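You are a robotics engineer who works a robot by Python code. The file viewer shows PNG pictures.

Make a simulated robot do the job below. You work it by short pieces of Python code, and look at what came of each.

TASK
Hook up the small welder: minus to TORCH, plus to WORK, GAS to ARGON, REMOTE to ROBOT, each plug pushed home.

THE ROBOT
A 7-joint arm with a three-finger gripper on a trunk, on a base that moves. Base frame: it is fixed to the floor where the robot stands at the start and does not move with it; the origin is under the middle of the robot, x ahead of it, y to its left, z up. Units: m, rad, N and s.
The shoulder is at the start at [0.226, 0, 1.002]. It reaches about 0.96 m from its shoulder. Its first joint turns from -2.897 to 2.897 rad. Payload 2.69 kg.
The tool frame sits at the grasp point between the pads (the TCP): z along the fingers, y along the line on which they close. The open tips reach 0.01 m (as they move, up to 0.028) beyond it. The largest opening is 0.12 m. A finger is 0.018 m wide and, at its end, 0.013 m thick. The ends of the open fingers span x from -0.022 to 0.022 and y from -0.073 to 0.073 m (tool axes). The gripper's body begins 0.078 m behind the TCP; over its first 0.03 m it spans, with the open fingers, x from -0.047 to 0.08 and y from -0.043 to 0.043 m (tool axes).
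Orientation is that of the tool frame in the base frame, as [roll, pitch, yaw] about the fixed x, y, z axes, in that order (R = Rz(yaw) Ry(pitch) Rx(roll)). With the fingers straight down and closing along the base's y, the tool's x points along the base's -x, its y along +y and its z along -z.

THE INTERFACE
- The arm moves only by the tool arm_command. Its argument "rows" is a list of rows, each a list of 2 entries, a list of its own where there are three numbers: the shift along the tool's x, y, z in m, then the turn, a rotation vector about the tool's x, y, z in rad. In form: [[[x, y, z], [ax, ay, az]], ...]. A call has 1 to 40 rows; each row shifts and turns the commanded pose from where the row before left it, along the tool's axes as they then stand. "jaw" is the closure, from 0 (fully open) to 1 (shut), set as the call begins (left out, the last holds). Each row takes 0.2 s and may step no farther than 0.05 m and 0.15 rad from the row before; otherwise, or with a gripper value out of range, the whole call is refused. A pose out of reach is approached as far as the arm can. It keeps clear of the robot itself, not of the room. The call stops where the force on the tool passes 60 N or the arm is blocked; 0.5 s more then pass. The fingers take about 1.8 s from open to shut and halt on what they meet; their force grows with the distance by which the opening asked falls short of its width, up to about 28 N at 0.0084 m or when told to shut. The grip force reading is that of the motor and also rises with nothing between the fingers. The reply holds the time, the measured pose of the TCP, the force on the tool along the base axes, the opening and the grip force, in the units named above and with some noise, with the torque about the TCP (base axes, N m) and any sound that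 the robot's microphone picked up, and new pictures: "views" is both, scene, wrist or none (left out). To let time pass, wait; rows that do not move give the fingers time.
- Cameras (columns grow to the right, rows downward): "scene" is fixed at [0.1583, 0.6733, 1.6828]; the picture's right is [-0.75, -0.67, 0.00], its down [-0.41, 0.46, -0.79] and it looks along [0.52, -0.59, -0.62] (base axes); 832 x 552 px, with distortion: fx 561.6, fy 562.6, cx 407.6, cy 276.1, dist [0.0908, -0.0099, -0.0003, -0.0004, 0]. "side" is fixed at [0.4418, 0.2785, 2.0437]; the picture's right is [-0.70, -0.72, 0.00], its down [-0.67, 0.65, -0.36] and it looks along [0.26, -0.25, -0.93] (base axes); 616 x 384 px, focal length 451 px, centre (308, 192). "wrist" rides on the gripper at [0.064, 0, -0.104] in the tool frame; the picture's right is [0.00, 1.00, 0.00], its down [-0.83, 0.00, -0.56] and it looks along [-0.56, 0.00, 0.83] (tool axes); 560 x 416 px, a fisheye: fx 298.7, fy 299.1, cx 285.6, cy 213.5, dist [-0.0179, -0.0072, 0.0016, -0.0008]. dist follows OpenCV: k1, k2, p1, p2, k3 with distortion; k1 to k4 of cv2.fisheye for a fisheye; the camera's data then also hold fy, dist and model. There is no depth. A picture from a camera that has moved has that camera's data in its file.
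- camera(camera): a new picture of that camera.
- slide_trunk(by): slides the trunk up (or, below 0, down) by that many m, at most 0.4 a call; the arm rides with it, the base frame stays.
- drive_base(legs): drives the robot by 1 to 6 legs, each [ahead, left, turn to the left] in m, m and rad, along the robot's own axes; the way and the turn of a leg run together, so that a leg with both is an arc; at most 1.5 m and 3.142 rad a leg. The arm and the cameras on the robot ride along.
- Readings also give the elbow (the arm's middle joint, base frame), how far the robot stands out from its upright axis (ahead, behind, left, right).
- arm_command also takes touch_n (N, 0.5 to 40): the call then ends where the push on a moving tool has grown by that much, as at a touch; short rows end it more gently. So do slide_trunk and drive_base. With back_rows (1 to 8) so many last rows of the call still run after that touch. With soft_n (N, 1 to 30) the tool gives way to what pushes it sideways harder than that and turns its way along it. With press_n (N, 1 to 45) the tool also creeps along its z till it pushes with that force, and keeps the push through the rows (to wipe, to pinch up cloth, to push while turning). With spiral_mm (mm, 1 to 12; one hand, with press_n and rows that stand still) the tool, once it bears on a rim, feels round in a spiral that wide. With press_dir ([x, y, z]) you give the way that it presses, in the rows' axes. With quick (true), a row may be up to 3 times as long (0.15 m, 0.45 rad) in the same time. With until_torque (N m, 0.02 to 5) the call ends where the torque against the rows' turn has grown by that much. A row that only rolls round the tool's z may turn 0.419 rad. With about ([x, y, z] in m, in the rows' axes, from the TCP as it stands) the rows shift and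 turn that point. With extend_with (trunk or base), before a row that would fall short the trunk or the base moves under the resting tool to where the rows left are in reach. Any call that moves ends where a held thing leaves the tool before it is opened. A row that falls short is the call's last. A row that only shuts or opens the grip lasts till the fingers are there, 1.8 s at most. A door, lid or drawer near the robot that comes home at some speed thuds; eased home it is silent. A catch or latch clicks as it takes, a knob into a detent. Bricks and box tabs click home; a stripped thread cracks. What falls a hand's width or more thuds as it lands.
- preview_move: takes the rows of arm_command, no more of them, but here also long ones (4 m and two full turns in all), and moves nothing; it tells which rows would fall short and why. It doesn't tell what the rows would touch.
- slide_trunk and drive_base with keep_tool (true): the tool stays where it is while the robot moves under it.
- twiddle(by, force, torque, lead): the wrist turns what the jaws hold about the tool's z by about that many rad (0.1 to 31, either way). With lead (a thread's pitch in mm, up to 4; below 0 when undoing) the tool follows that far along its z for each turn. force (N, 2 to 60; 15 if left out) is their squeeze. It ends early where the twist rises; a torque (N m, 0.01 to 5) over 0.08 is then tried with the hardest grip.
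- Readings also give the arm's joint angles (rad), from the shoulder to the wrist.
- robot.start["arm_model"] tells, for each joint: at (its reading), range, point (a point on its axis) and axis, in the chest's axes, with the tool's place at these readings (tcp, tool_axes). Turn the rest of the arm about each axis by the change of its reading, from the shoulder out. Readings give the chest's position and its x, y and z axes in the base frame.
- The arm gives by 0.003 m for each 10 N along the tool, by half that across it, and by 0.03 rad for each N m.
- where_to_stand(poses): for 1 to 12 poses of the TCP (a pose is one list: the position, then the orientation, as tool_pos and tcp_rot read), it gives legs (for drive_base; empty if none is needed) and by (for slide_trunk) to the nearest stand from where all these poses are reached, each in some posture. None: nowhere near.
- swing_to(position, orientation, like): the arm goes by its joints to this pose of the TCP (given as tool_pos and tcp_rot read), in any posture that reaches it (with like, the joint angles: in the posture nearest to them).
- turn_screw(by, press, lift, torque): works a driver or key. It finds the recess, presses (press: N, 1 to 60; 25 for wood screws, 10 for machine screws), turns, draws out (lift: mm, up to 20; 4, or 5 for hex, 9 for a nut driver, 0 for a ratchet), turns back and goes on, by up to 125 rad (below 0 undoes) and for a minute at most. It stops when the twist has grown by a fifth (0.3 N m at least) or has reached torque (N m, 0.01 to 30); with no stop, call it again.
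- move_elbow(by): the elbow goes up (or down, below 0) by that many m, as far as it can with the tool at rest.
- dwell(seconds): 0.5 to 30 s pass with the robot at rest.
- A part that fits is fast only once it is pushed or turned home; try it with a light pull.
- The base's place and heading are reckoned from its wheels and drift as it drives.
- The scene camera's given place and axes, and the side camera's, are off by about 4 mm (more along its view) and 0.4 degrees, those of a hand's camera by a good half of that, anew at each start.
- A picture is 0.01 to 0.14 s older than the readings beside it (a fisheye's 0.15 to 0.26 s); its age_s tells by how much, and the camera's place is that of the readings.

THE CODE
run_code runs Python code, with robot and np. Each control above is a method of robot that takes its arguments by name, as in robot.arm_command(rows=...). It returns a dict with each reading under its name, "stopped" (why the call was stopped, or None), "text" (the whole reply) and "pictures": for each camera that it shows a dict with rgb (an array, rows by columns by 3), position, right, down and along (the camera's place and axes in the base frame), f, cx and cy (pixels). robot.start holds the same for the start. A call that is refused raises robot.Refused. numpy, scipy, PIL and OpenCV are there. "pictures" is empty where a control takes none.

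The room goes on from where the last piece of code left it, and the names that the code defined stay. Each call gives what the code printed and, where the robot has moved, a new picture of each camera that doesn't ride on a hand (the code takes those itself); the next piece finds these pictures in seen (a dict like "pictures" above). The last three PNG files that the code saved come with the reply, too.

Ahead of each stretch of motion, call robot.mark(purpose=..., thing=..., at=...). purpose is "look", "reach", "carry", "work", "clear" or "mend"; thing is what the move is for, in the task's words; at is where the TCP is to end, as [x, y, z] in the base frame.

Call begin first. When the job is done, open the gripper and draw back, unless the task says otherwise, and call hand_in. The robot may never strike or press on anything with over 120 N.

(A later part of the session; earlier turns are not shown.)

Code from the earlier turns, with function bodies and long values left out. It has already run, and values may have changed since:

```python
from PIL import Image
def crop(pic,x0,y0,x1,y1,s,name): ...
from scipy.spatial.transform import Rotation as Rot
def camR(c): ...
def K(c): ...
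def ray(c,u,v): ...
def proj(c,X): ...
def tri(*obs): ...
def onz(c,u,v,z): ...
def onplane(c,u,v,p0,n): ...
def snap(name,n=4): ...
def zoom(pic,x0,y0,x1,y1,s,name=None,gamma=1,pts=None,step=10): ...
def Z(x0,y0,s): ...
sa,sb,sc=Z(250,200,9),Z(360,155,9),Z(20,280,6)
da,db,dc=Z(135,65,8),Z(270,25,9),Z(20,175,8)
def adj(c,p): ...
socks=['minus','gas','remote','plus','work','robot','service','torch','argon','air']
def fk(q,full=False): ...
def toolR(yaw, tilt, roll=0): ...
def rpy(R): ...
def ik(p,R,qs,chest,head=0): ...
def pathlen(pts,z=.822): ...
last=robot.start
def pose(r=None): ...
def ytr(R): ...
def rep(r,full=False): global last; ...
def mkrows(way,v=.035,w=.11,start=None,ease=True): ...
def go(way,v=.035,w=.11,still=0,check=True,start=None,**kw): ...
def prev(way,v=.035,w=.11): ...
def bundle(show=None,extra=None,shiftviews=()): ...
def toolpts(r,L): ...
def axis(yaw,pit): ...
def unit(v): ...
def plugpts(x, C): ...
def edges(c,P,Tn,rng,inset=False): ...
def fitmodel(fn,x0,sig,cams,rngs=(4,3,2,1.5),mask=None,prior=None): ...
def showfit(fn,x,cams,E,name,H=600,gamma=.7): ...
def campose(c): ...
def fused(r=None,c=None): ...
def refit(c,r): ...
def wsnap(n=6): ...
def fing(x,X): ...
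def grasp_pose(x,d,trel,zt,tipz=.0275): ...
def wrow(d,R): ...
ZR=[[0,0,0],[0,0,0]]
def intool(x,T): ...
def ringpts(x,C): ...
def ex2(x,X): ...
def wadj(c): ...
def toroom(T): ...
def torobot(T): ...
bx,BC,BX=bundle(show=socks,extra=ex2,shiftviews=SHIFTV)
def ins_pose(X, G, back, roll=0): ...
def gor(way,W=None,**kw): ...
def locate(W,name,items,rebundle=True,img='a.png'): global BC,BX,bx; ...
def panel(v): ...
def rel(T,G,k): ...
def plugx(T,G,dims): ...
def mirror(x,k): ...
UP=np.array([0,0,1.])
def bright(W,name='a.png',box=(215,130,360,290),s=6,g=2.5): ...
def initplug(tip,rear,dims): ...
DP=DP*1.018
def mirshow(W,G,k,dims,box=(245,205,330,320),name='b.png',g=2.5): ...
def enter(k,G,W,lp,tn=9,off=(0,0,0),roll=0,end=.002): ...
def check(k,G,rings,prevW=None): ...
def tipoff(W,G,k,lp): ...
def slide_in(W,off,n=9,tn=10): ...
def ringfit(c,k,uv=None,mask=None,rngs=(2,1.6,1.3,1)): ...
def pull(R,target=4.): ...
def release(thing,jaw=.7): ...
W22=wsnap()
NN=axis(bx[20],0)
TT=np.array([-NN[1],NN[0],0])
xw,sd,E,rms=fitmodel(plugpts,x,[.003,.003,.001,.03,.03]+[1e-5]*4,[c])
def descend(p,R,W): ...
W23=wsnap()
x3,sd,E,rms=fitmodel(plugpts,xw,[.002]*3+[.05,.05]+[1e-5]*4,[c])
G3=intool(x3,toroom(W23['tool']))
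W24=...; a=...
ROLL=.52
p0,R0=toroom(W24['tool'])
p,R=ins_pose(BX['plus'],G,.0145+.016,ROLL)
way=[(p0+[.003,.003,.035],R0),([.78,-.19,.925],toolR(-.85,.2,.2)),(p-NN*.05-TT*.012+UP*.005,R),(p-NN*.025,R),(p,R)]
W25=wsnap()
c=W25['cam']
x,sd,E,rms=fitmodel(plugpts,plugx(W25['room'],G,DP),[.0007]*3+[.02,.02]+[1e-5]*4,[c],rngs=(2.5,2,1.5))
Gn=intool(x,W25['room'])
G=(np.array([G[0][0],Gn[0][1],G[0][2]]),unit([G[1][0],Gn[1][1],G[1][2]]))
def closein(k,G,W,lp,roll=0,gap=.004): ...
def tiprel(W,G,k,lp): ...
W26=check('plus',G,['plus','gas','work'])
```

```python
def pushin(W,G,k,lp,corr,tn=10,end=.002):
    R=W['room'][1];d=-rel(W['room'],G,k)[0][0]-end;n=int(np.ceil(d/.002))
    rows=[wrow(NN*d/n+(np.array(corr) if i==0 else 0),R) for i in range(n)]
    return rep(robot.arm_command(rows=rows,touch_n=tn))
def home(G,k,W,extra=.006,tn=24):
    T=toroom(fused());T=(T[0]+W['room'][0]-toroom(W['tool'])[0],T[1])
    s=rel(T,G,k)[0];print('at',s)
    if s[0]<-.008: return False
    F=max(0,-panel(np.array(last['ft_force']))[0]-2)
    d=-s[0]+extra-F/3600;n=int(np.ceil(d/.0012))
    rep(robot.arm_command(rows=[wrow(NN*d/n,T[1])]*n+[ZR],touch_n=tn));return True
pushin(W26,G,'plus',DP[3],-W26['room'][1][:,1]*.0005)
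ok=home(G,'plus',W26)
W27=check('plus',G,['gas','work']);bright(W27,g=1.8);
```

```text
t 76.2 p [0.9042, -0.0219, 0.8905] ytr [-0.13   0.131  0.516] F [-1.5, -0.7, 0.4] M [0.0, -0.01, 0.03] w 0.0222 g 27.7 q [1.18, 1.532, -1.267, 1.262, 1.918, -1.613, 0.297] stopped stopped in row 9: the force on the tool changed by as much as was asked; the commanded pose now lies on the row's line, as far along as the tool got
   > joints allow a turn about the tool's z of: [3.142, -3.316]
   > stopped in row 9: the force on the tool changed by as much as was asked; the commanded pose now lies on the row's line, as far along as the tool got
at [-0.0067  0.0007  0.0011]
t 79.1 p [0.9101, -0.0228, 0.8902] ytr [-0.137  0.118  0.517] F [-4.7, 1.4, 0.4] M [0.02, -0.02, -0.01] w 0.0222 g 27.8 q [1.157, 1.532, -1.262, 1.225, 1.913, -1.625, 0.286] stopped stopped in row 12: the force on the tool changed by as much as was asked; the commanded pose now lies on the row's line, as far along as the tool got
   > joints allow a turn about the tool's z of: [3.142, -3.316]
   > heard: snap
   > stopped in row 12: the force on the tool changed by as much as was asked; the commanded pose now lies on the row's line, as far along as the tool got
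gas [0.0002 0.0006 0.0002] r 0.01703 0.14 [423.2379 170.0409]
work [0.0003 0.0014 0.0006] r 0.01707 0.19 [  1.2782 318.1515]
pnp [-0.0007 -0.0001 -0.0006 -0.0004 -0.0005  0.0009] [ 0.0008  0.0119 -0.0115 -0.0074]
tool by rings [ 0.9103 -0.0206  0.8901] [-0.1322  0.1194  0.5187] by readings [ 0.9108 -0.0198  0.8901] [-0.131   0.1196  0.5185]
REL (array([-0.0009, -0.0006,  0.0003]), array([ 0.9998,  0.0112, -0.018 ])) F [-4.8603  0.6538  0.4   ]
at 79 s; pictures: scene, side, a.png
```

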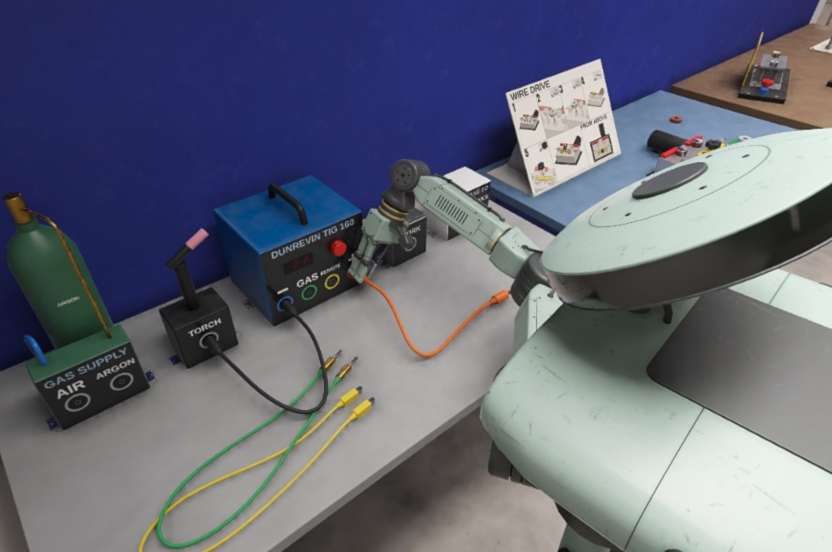

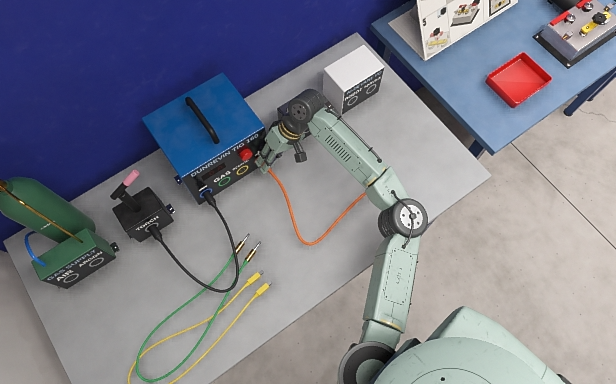

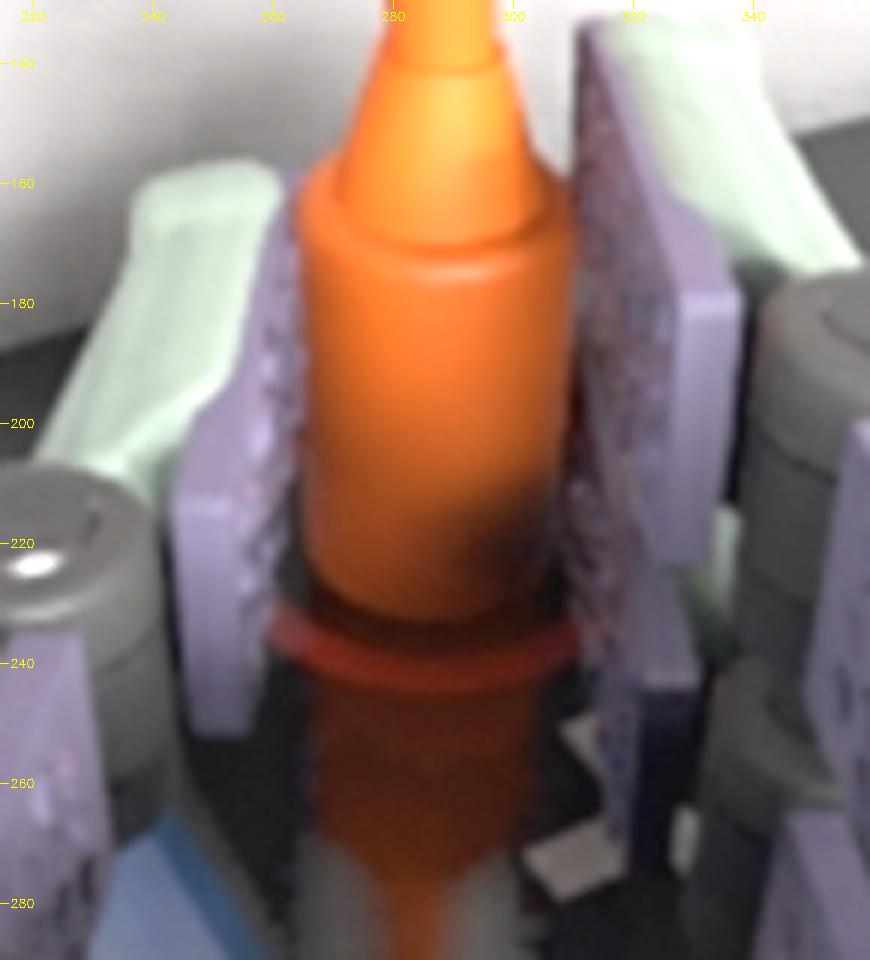

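```python
pull(W27['room'][1])
W28=check('plus',G,['gas','work'])
S=adj(snap('scene',6),bx[:6]);zoom(S,470,275,530,325,14,'a.png',.8)
tip=onz(S,509.3,290.3,.834);rear=onz(S,492,304,.83);x0=initplug(tip,rear,DP);print(x0)
x,sd,E,rms=fitmodel(plugpts,x0,[.004,.004,.001,.1,.05]+[1e-5]*4,[S]);print(x,sd,rms);showfit(plugpts,x,[S],E,'b.png');XO2=x
```

```text
t 79.9 p [0.9098, -0.0226, 0.8897] ytr [-0.132  0.135  0.519] F [11.5, -0.6, 1.3] M [-0.01, -0.33, -0.07] w 0.0222 g 28.4 q [1.169, 1.527, -1.258, 1.246, 1.908, -1.613, 0.291] stopped None
   > joints allow a turn about the tool's z of: [3.142, -3.316]
gas [0.0002 0.0018 0.    ] r 0.01701 0.14 [423.3444 169.4275]
work [0.0006 0.0017 0.0004] r 0.01717 0.18 [  1.9683 319.6339]
pnp [-0.0014  0.0001 -0.0006 -0.0009 -0.0008  0.0017] [-0.0014  0.0266 -0.0178 -0.0141]
tool by rings [ 0.91   -0.0205  0.8896] [-0.1296  0.1354  0.5202] by readings [ 0.9104 -0.0189  0.8897] [-0.1275  0.1355  0.5197]
REL (array([-0.0009, -0.0006,  0.0002]), array([ 1.    ,  0.0069, -0.006 ])) F [11.4538  1.1915  1.3   ]
[ 0.6523 -0.2178  0.8331 -1.6433  0.0643  0.0108  0.0344  0.0038  0.0145]
[ 0.6525 -0.2171  0.8329 -1.7618  0.0123  0.0108  0.0344  0.0038  0.0145] [0.0006 0.0011 0.001  0.0159 0.0179 0.     0.     0.     0.    ] 0.3786281212190637
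at 80 s; pictures: scene, side, a.png, b.png
```

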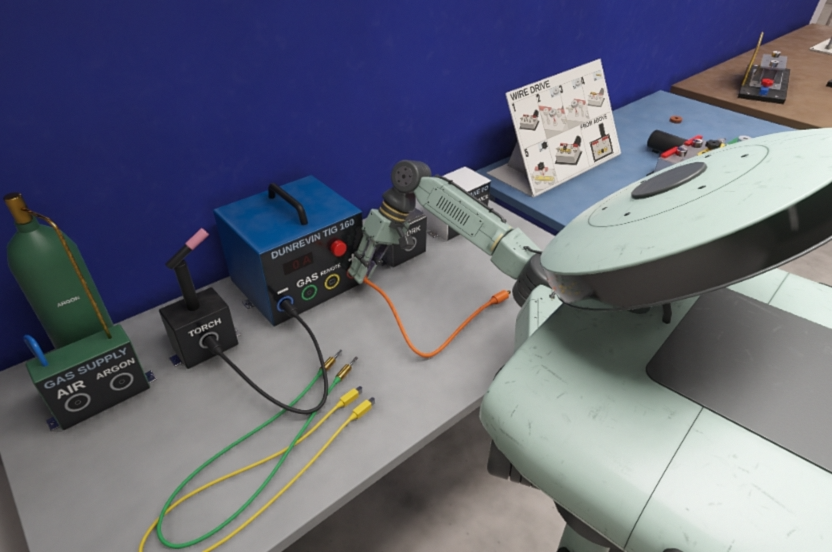

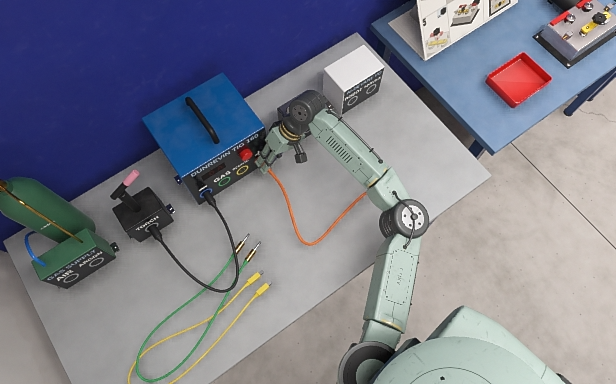

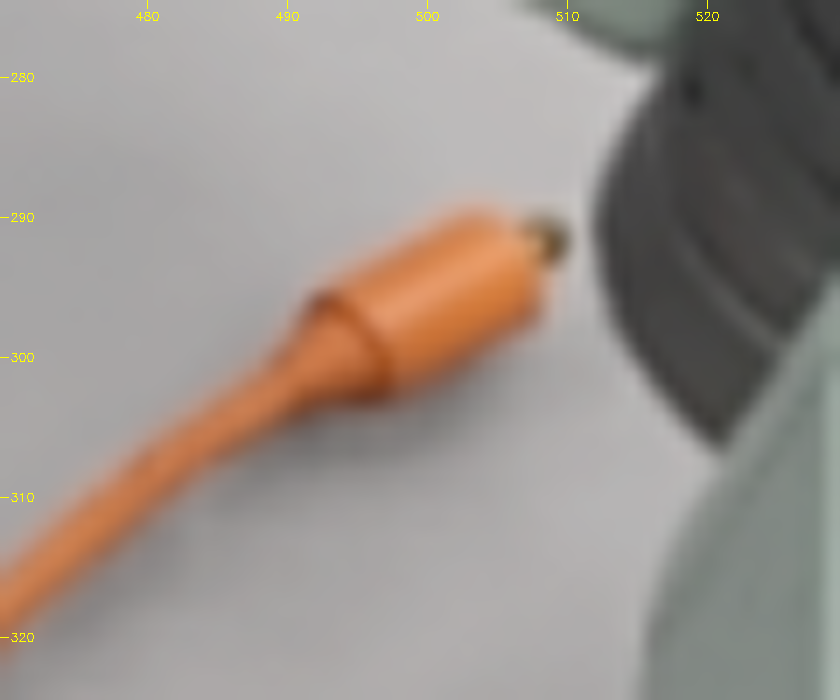

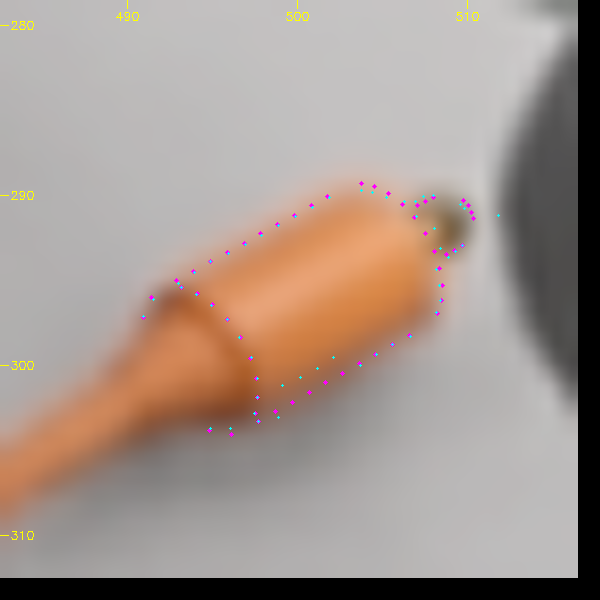

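```python
print('plate',panel(tri((BC['S'],*sb(490,372)),(BC['D'],*db(385,612)))[0]-BX['work']),'top',panel(tri((BC['S'],*sb(298,690)),(BC['D'],*db(204,915)))[0]-BX['work']))
def pull(R,target=4.):
    F=-panel(np.array(last['ft_force']))[0]
    d=(F+target)/3600+(0 if last['stopped'] else .0022)
    n=max(1,int(np.ceil(d/.0025)))
    return rep(robot.arm_command(rows=[wrow(-NN*d/n,R)]*n+[ZR]))
p,R2,e=grasp_pose(XO2,.0255,.11,.8215);print(p,e)
w0=release('orange plug in plus')
way=[w0,([.80,-.10,.945],toolR(-.7,.12,.25)),(p+[0,0,.05],R2)]
robot.mark(purpose='reach',thing='orange lead, plug for WORK',at=torobot((p,R2))[0].tolist())
gor(way,v=.03,w=.13,still=2)
W29=wsnap();c=wadj(W29);S=adj(snap('scene',6),bx[:6]);D=adj(snap('side',6),bx[6:12])
zoom(W29,0,0,560,416,2,'a.png',.8,proj(c,plugpts(XO2,c['position'])[0]),step=50);
```

```text
plate [ 0.0361 -0.0417  0.1031] top [0.004  0.0506 0.0566]
[ 0.6577 -0.1897  0.8515] 0.019013399706637207
t 81.1 p [0.908, -0.0228, 0.8911] ytr [-0.131  0.141  0.52 ] F [0.3, 0.0, 0.5] M [-0.02, -0.01, -0.05] w 0.036 g 0.2 q [1.169, 1.525, -1.255, 1.246, 1.906, -1.613, 0.291] stopped None
   > mean force: [0.39, 0.33, -0.53]
   > joints allow a turn about the tool's z of: [3.142, -3.316]
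t 84.9 p [0.6535, -0.1929, 0.9031] ytr [-1.764  0.125 -0.015] F [0.1, 0.3, -0.4] M [-0.01, 0.0, 0.01] w 0.036 g 0.0 q [1.789, 1.834, -1.429, 1.792, 1.74, -1.688, 1.782] stopped None
   > mean force: [0.13, -0.33, 0.04]
   > joints allow a turn about the tool's z of: [1.222, -4.712]
at 85 s; pictures: scene, side, a.png
```

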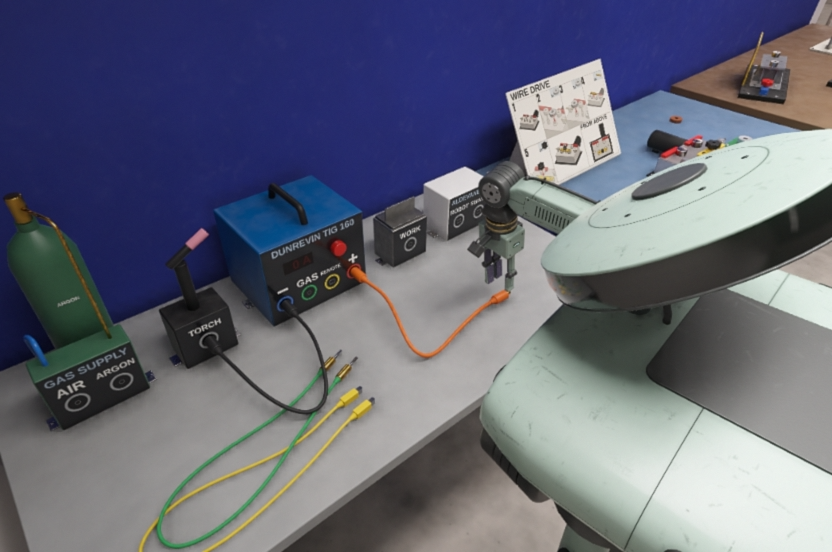

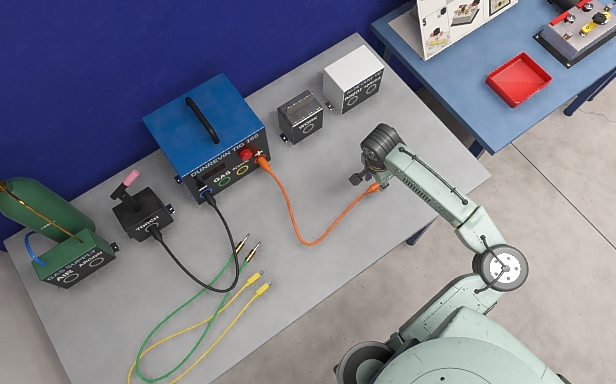

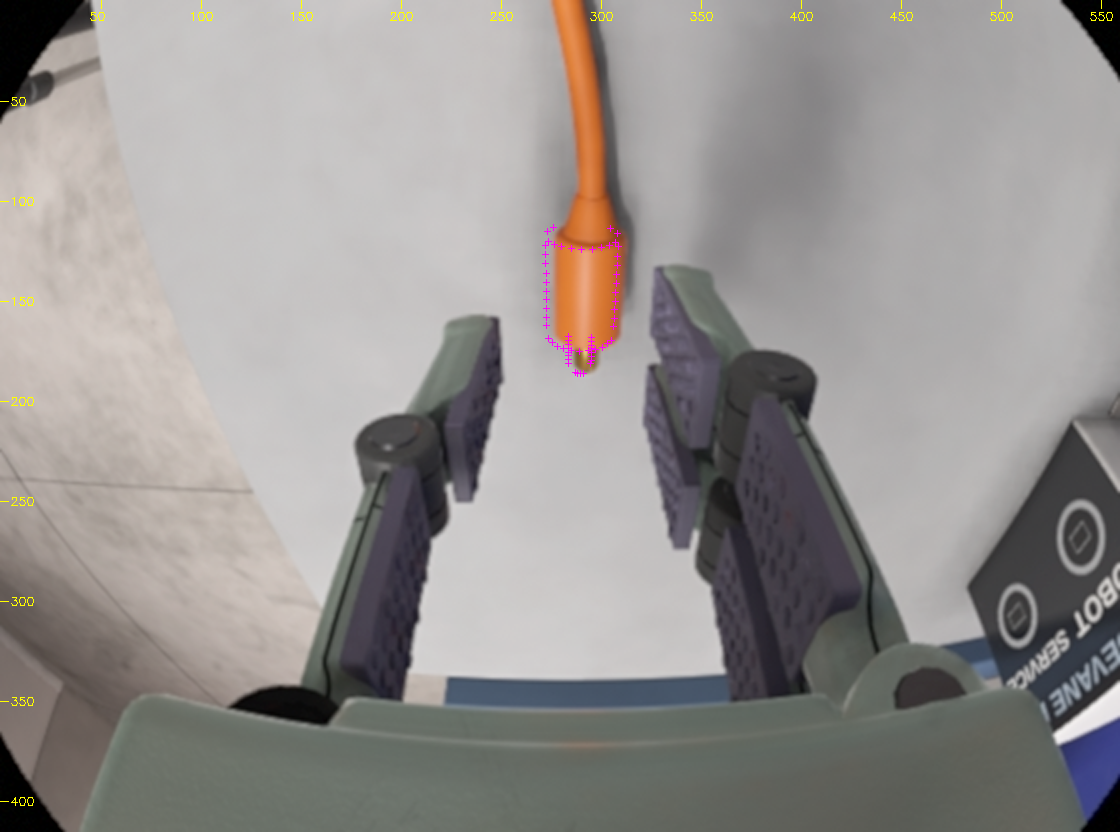

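```python
x,sd,E,rms=fitmodel(plugpts,XO2,[.003]*3+[.1,.1]+[1e-5]*4,[c,S],rngs=(5,4,3,2,1.5));print(x,sd,rms)
xw,sd,E,rms=fitmodel(plugpts,x,[.003,.003,.001,.03,.03]+[1e-5]*4,[c]);print(xw,sd,rms)
assert rms<.5
p,R,e=grasp_pose(xw,.0255,.11,.8222);print(p,e)
descend(p,R,W29)
W30=wsnap();c=wadj(W30);print(toroom(W30['tool'])[0]-p)
x3,sd,E,rms=fitmodel(plugpts,xw,[.002]*3+[.05,.05]+[1e-5]*4,[c]);G3=intool(x3,toroom(W30['tool']));print(x3,rms,G3)
a=showfit(plugpts,x3,[c],E,None,800)
if -.0278<G3[0][0]<-.0235 and abs(G3[0][1])<.003 and G3[0][2]<.029:
    rep(robot.arm_command(rows=[ZR],jaw=1))
    W31=wsnap();c=wadj(W31)
    x4,sd,E,rms=fitmodel(plugpts,x3,[.0015]*3+[.03,.03]+[1e-5]*4,[c]);G4=intool(x4,toroom(W31['tool']));print(x4,rms,G4)
    a=np.hstack([a,showfit(plugpts,x4,[c],E,None,800)])
Image.fromarray(a).save('a.png')
```

```text
[ 0.6545 -0.2189  0.8301 -1.7725  0.0386  0.0108  0.0344  0.0038  0.0145] [0.0001 0.0002 0.0003 0.0042 0.0066 0.     0.     0.     0.    ] 0.3997357472402387
[ 0.6545 -0.2189  0.8301 -1.7716  0.0473  0.0108  0.0344  0.0038  0.0145] [0.0001 0.0003 0.0005 0.0043 0.0079 0.     0.     0.     0.    ] 0.31805667654169156
[ 0.6604 -0.1903  0.8528] 0.024240941381361385
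t 87.9 p [0.6578, -0.1909, 0.8539] ytr [-1.771  0.16  -0.005] F [0.1, -0.3, 0.1] M [0.0, 0.02, 0.01] w 0.036 g 0.1 q [1.787, 1.78, -1.51, 1.862, 1.635, -1.614, 1.847] stopped None
   > joints allow a turn about the tool's z of: [1.047, -4.712]
[-0.0006  0.0014  0.001 ]
[ 0.6546 -0.2188  0.8292 -1.7729  0.0303  0.0108  0.0344  0.0038  0.0145] 0.3743666373775475 (array([-0.0261,  0.0009,  0.0291]), array([-0.9916, -0.0064,  0.129 ]))
at 88 s; pictures: scene, side, a.png
```

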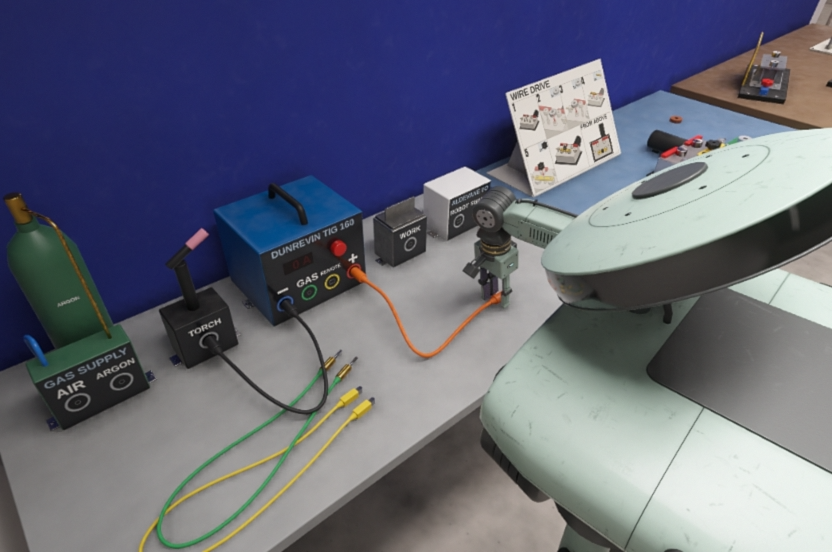

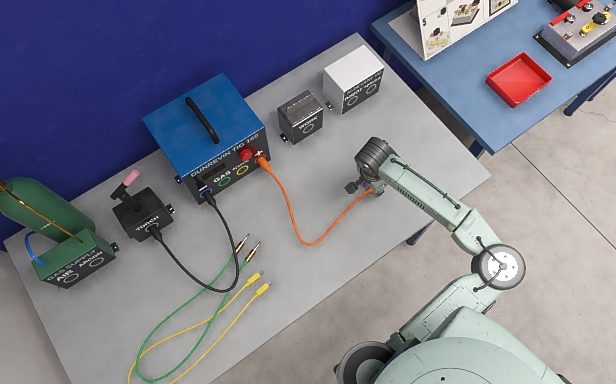

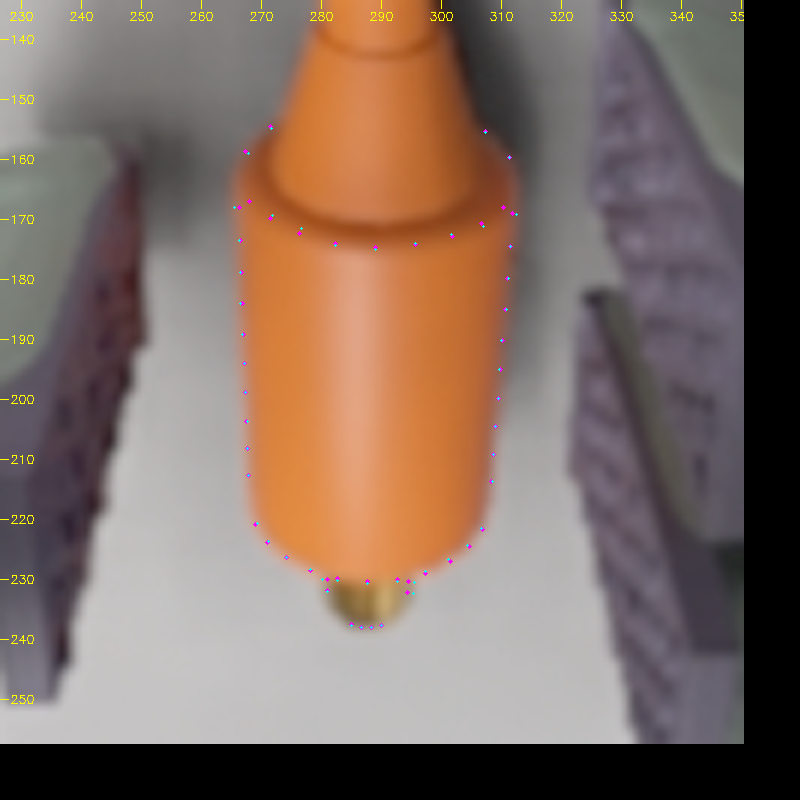

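```python
R=toroom(W30['tool'])[1]
rep(robot.arm_command(rows=[wrow([0,0,-.0012],R)]*2,touch_n=3))
rep(robot.arm_command(rows=[ZR],jaw=1))
W31=wsnap();c=wadj(W31)
x4,sd,E,rms=fitmodel(plugpts,x3,[.001]*3+[.02,.02]+[1e-5]*4,[c]);G4=intool(x4,toroom(W31['tool']));print(x4,rms,G4)
showfit(plugpts,x4,[c],E,'a.png',800);
```

```text
t 88.7 p [0.6568, -0.1912, 0.8515] ytr [-1.771  0.16  -0.005] F [0.8, -0.1, 0.2] M [-0.02, 0.0, 0.03] w 0.036 g 0.0 q [1.789, 1.777, -1.513, 1.864, 1.632, -1.613, 1.848] stopped None
   > joints allow a turn about the tool's z of: [1.047, -4.712]
t 89.7 p [0.6569, -0.1912, 0.8514] ytr [-1.78   0.16  -0.004] F [0.0, 0.1, 1.0] M [0.03, -0.02, -0.03] w 0.0216 g 28.2 q [1.787, 1.777, -1.513, 1.864, 1.632, -1.613, 1.857] stopped None
   > mean force: [0.4, 0.42, -0.13]
   > joints allow a turn about the tool's z of: [1.047, -4.712]
[ 0.6532 -0.218   0.8301 -1.7926  0.0367  0.0108  0.0344  0.0038  0.0145] 0.42908115230546723 (array([-0.0263, -0.0002,  0.0256]), array([-0.9924, -0.0173,  0.1222]))
at 90 s; pictures: scene, side, a.png
```

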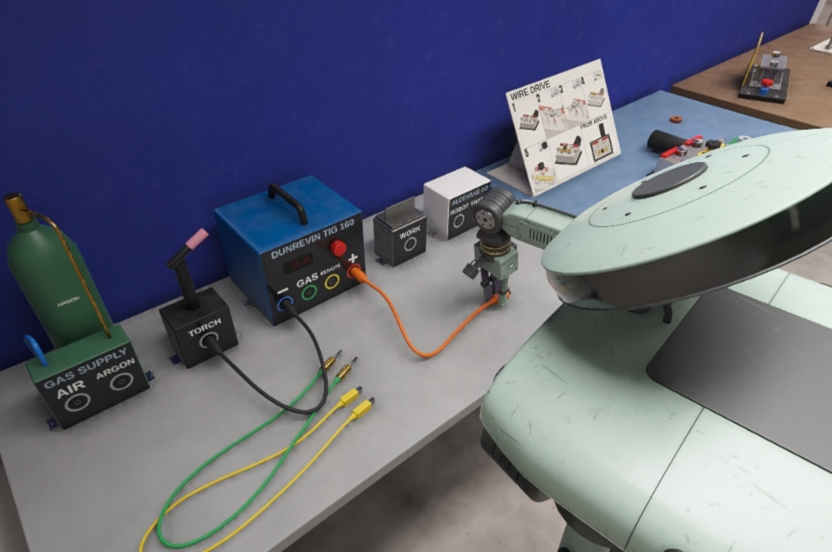

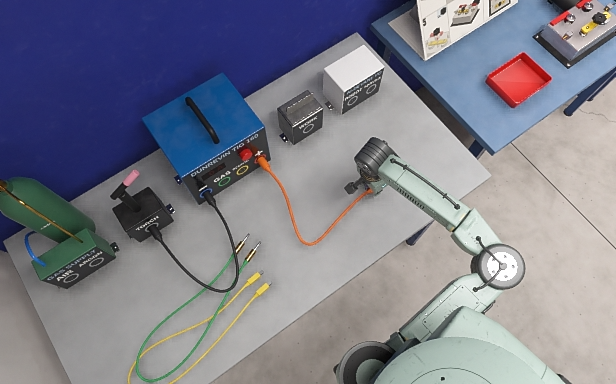

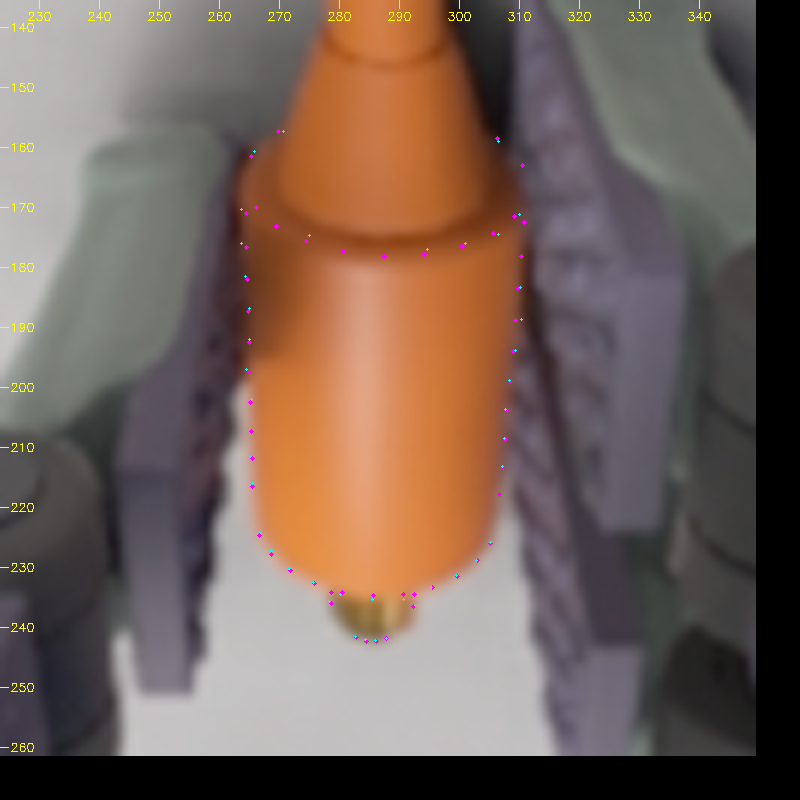

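```python
G=(np.array([-.0266,-.0002,.0261]),unit([-.9924,-.012,.122]))
robot.mark(purpose='carry',thing='orange lead, plug for WORK',at=torobot(ins_pose(BX['work'],G,0))[0].tolist())
p0,R0=toroom(W31['tool']);p,R=ins_pose(BX['work'],G,.0145+.016)
way=[(p0+[.004,0,.03],R0),([.735,-.185,.905],toolR(-.9,.14)),(p-NN*.05+UP*.003,R),(p-NN*.025,R),(p,R)]
prev([torobot(t) for t in way+[ins_pose(BX['work'],G,-.006)]])
gor(way,W31,v=.024,w=.12,still=2)
W32=check('work',G,['work','robot','plus']);print('tip',tiprel(W32,G,'work',DP[3]))
zoom(W32,0,0,560,416,2,'a.png',.8,proj(W32['cam'],[BX[k] for k in socks]),step=50)
assert np.linalg.norm(W32['room'][0]-toroom(W32['tool'])[0])<.0025
robot.mark(purpose='work',thing='orange plug into WORK',at=torobot(ins_pose(BX['work'],G,0))[0].tolist())
closein('work',G,W32,DP[3])
W33=check('work',G,['work','robot','plus']);print('tip',tiprel(W33,G,'work',DP[3]));mirshow(W33,G,'work',DP,box=(245,195,330,300))
```

```text
20 every row is in reach
t 93.8 p [0.8525, -0.1751, 0.8939] ytr [-0.146  0.124 -0.002] F [-0.1, 0.3, -1.1] M [0.01, -0.01, -0.04] w 0.0216 g 27.9 q [1.309, 1.71, -1.419, 1.285, 1.644, -1.632, 0.136] stopped None
   > mean force: [0.53, -0.1, -0.56]
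   > joints allow a turn about the tool's z of: [2.793, -3.142]
work [-0.0002  0.0008  0.0012] r 0.01717 0.16 [286.1036 257.6986]
robot [0.0002 0.     0.0011] r 0.01714 0.09 [ 66.2439 246.6664]
plus [-0.0007 -0.0001  0.001 ] r 0.0171 0.1 [506.1147 250.691 ]
pnp [-0.0012 -0.0005  0.0008  0.0003  0.0027  0.0013] [-0.0798 -0.0544  0.0711  0.0119  0.0645  0.0503]
tool by rings [ 0.8541 -0.1725  0.8924] [-0.1409  0.1227  0.0015] by readings [ 0.8541 -0.1716  0.8933] [-0.1418  0.123  -0.0014]
REL (array([-0.031 , -0.0006,  0.0003]), array([1.    , 0.0028, 0.0004])) F [-0.1453  0.2809 -1.1   ]
tip [-0.0165 -0.0005  0.0003]
t 95.2 p [0.8657, -0.1754, 0.8927] ytr [-0.146  0.124 -0.002] F [0.1, -0.5, -0.5] M [0.01, -0.01, -0.01] w 0.0216 g 27.7 q [1.272, 1.726, -1.443, 1.229, 1.658, -1.618, 0.119] stopped None
   > mean force: [-0.18, 0.37, -0.37]
   > joints allow a turn about the tool's z of: [2.793, -2.967]
work [-0.0002  0.0011  0.0011] r 0.01705 0.21 [285.3262 243.2089]
robot [0.0007 0.0014 0.0004] r 0.01706 0.08 [ 59.375  234.1232]
plus [-0.0009 -0.0011  0.0015] r 0.01704 0.1 [512.8395 239.3388]
pnp [-0.0012 -0.0006 -0.0006  0.0003  0.0006 -0.0001] [-0.0338 -0.0308  0.0161  0.0176  0.0313  0.015 ]
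tool by rings [ 0.8663 -0.1736  0.8928] [-0.1418  0.1242 -0.001 ] by readings [ 0.8673 -0.1726  0.8928] [-0.1423  0.1244 -0.0014]
REL (array([-0.0187,  0.0001,  0.0008]), array([1.    , 0.002 , 0.0019])) F [ 0.1764 -0.4784 -0.5   ]
tip [-0.0042  0.0001  0.0008]
at 95 s; pictures: scene, side, a.png, b.png
```

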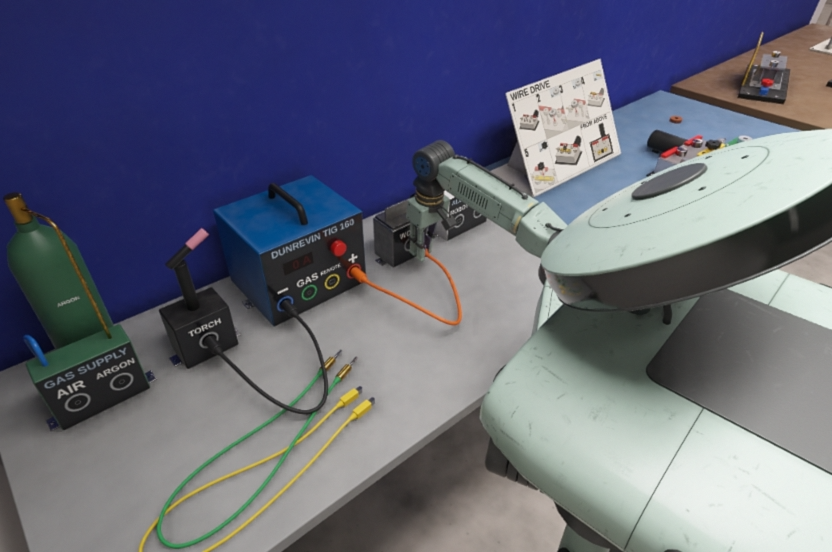

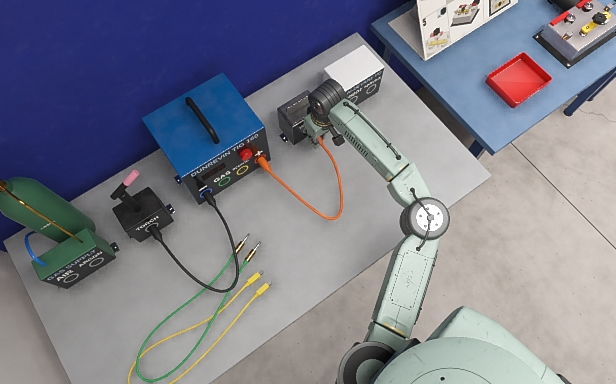

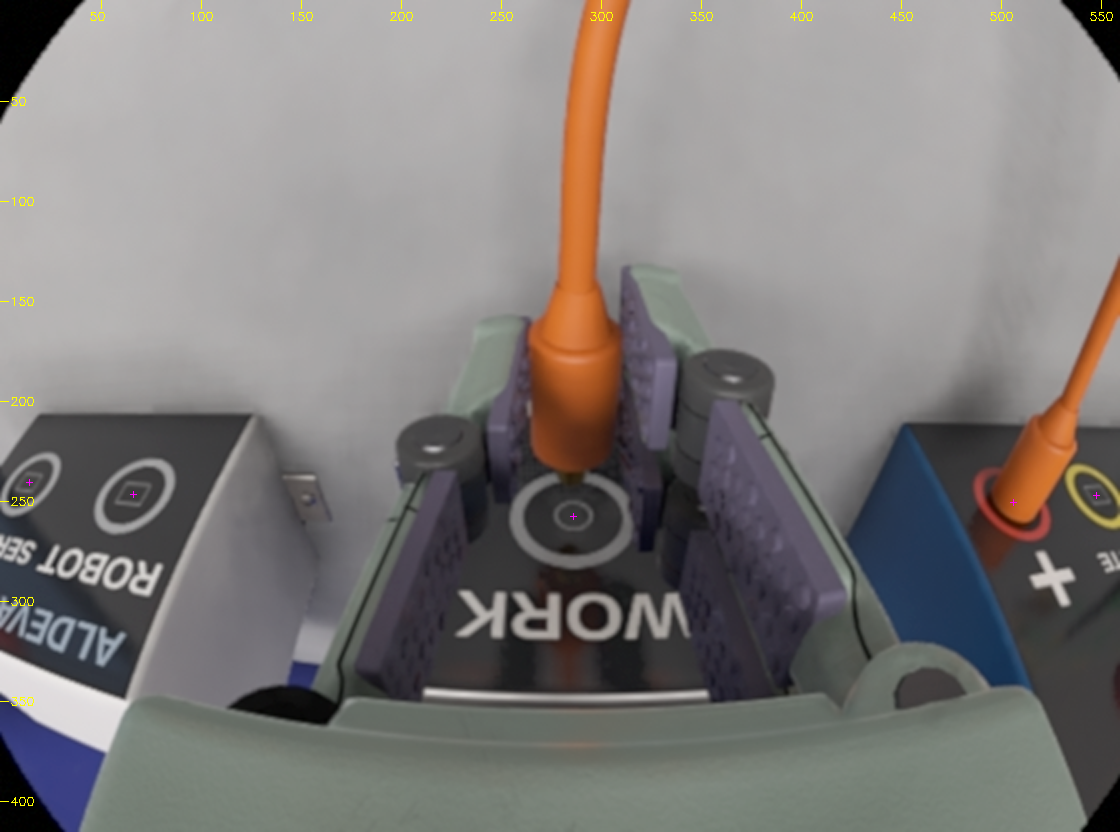

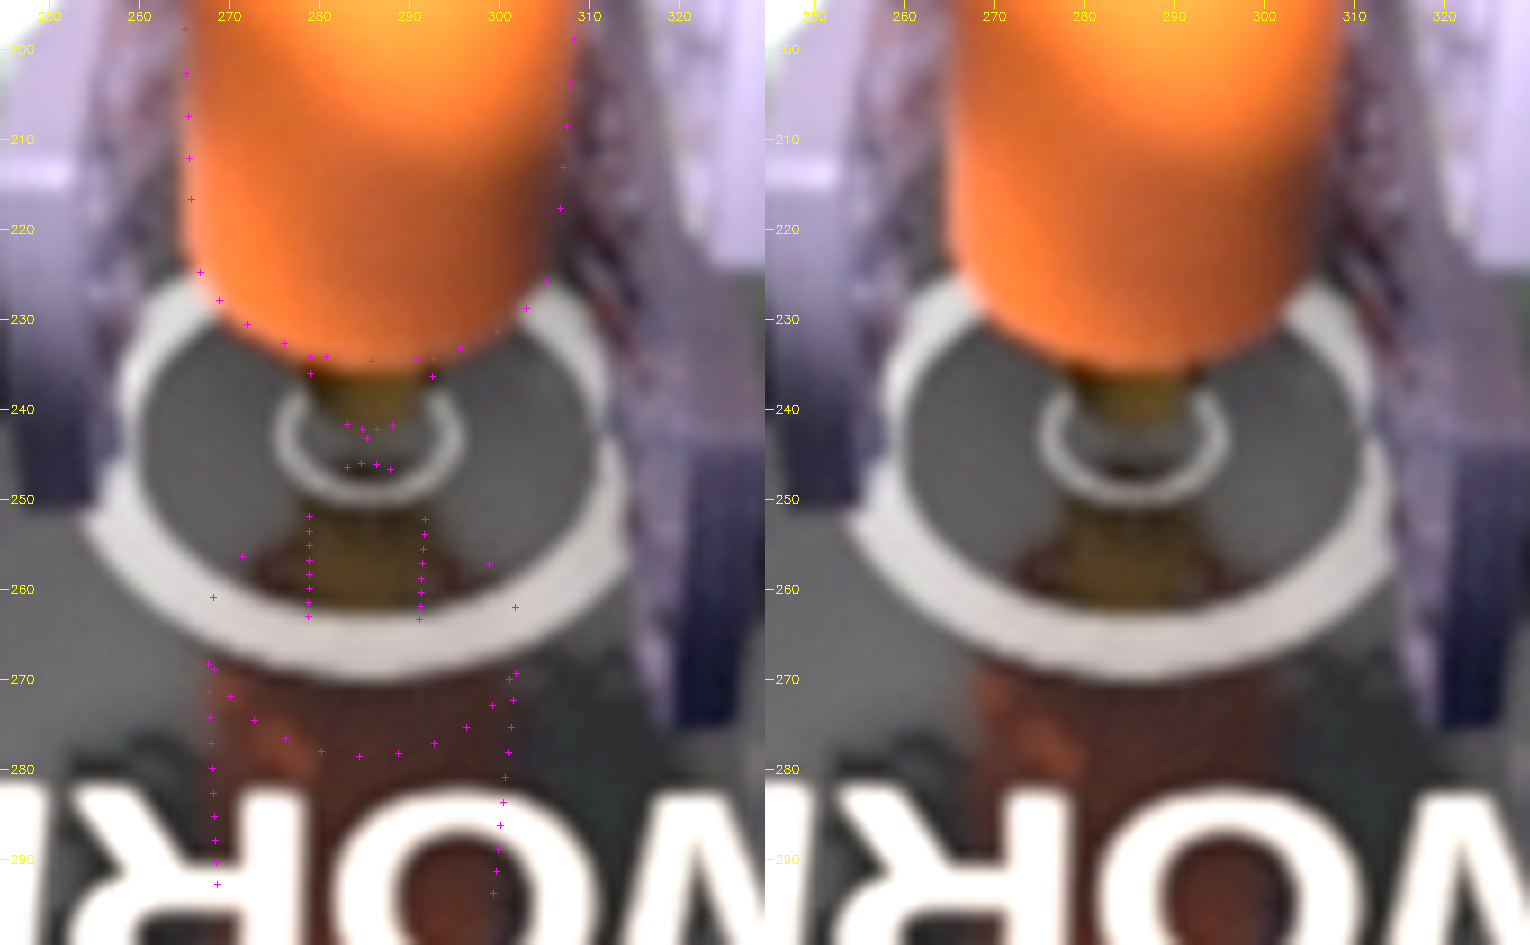

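```python
pushin(W33,G,'work',DP[3],-UP*.0009)
ok=home(G,'work',W33,extra=.005)
snapd='snap' in last['text']
W34=check('work',G,['robot','plus'])
if ok and snapd:
    pull(W34['room'][1]);W35=check('work',G,['robot','plus']);bright(W35,g=1.8)
else: bright(W34,g=1.8)
S=adj(snap('scene',8),bx[:6]);D=adj(snap('side',8),bx[6:12])
zoom(S,255,320,390,430,10,'b.png',.8);zoom(D,185,210,290,310,11,'c.png',.8);
```

```text
t 97.8 p [0.8769, -0.1773, 0.8931] ytr [-0.152  0.119 -0.004] F [-3.0, -1.6, 0.5] M [-0.05, 0.03, -0.09] w 0.0216 g 28.0 q [1.229, 1.723, -1.445, 1.164, 1.646, -1.625, 0.099] stopped stopped in row 9: the force on the tool changed by as much as was asked; the commanded pose now lies on the row's line, as far along as the tool got
   > joints allow a turn about the tool's z of: [2.967, -2.967]
   > stopped in row 9: the force on the tool changed by as much as was asked; the commanded pose now lies on the row's line, as far along as the tool got
at [-0.0068 -0.0001  0.0009]
t 100.2 p [0.8822, -0.1795, 0.8927] ytr [-0.147  0.105  0.002] F [-17.5, 4.2, -1.9] M [0.09, 0.32, 0.0] w 0.0216 g 28.0 q [1.192, 1.721, -1.449, 1.107, 1.644, -1.644, 0.075] stopped None
   > joints allow a turn about the tool's z of: [2.967, -2.967]
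   > heard: snap
robot [ 0.0004  0.0006 -0.0007] r 0.01707 0.1 [ 48.2754 216.4498]
plus [-0.0007 -0.0008  0.0006] r 0.01703 0.16 [524.0781 222.0355]
pnp [-0.0005  0.0001 -0.0007 -0.     -0.0005 -0.0006] [-0.0109  0.0076  0.001  -0.0067]
tool by rings [ 0.8846 -0.1762  0.8927] [-0.1425  0.1039 -0.0002] by readings [ 0.8851 -0.1757  0.8921] [-0.1427  0.1039  0.0006]
REL (array([-0.0006,  0.0003,  0.    ]), array([ 0.9998,  0.0012, -0.0184])) F [-17.9397   1.4339  -1.9   ]
t 101.3 p [0.8819, -0.1779, 0.8928] ytr [-0.148  0.129 -0.004] F [2.3, -1.4, 1.2] M [-0.04, -0.12, -0.1] w 0.0216 g 28.0 q [1.218, 1.716, -1.44, 1.148, 1.635, -1.62, 0.093] stopped None
   > joints allow a turn about the tool's z of: [2.967, -2.967]
robot [0.0004 0.0003 0.0004] r 0.01704 0.09 [ 48.3961 216.0569]
plus [-0.0003 -0.0009  0.0008] r 0.01702 0.12 [524.614  222.1659]
pnp [-0.0001 -0.0004 -0.0003  0.0002 -0.0001  0.0002] [-0.0028 -0.0049  0.0017  0.0003]
tool by rings [ 0.8844 -0.1758  0.8918] [-0.1443  0.1288 -0.004 ] by readings [ 0.8849 -0.1758  0.8919] [-0.1441  0.1289 -0.0041]
REL (array([-0.0004,  0.0006, -0.0001]), array([ 1.    , -0.0005,  0.0065])) F [ 2.4894 -1.0262  1.2   ]
at 101 s; pictures: scene, side, a.png, b.png, c.png
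```

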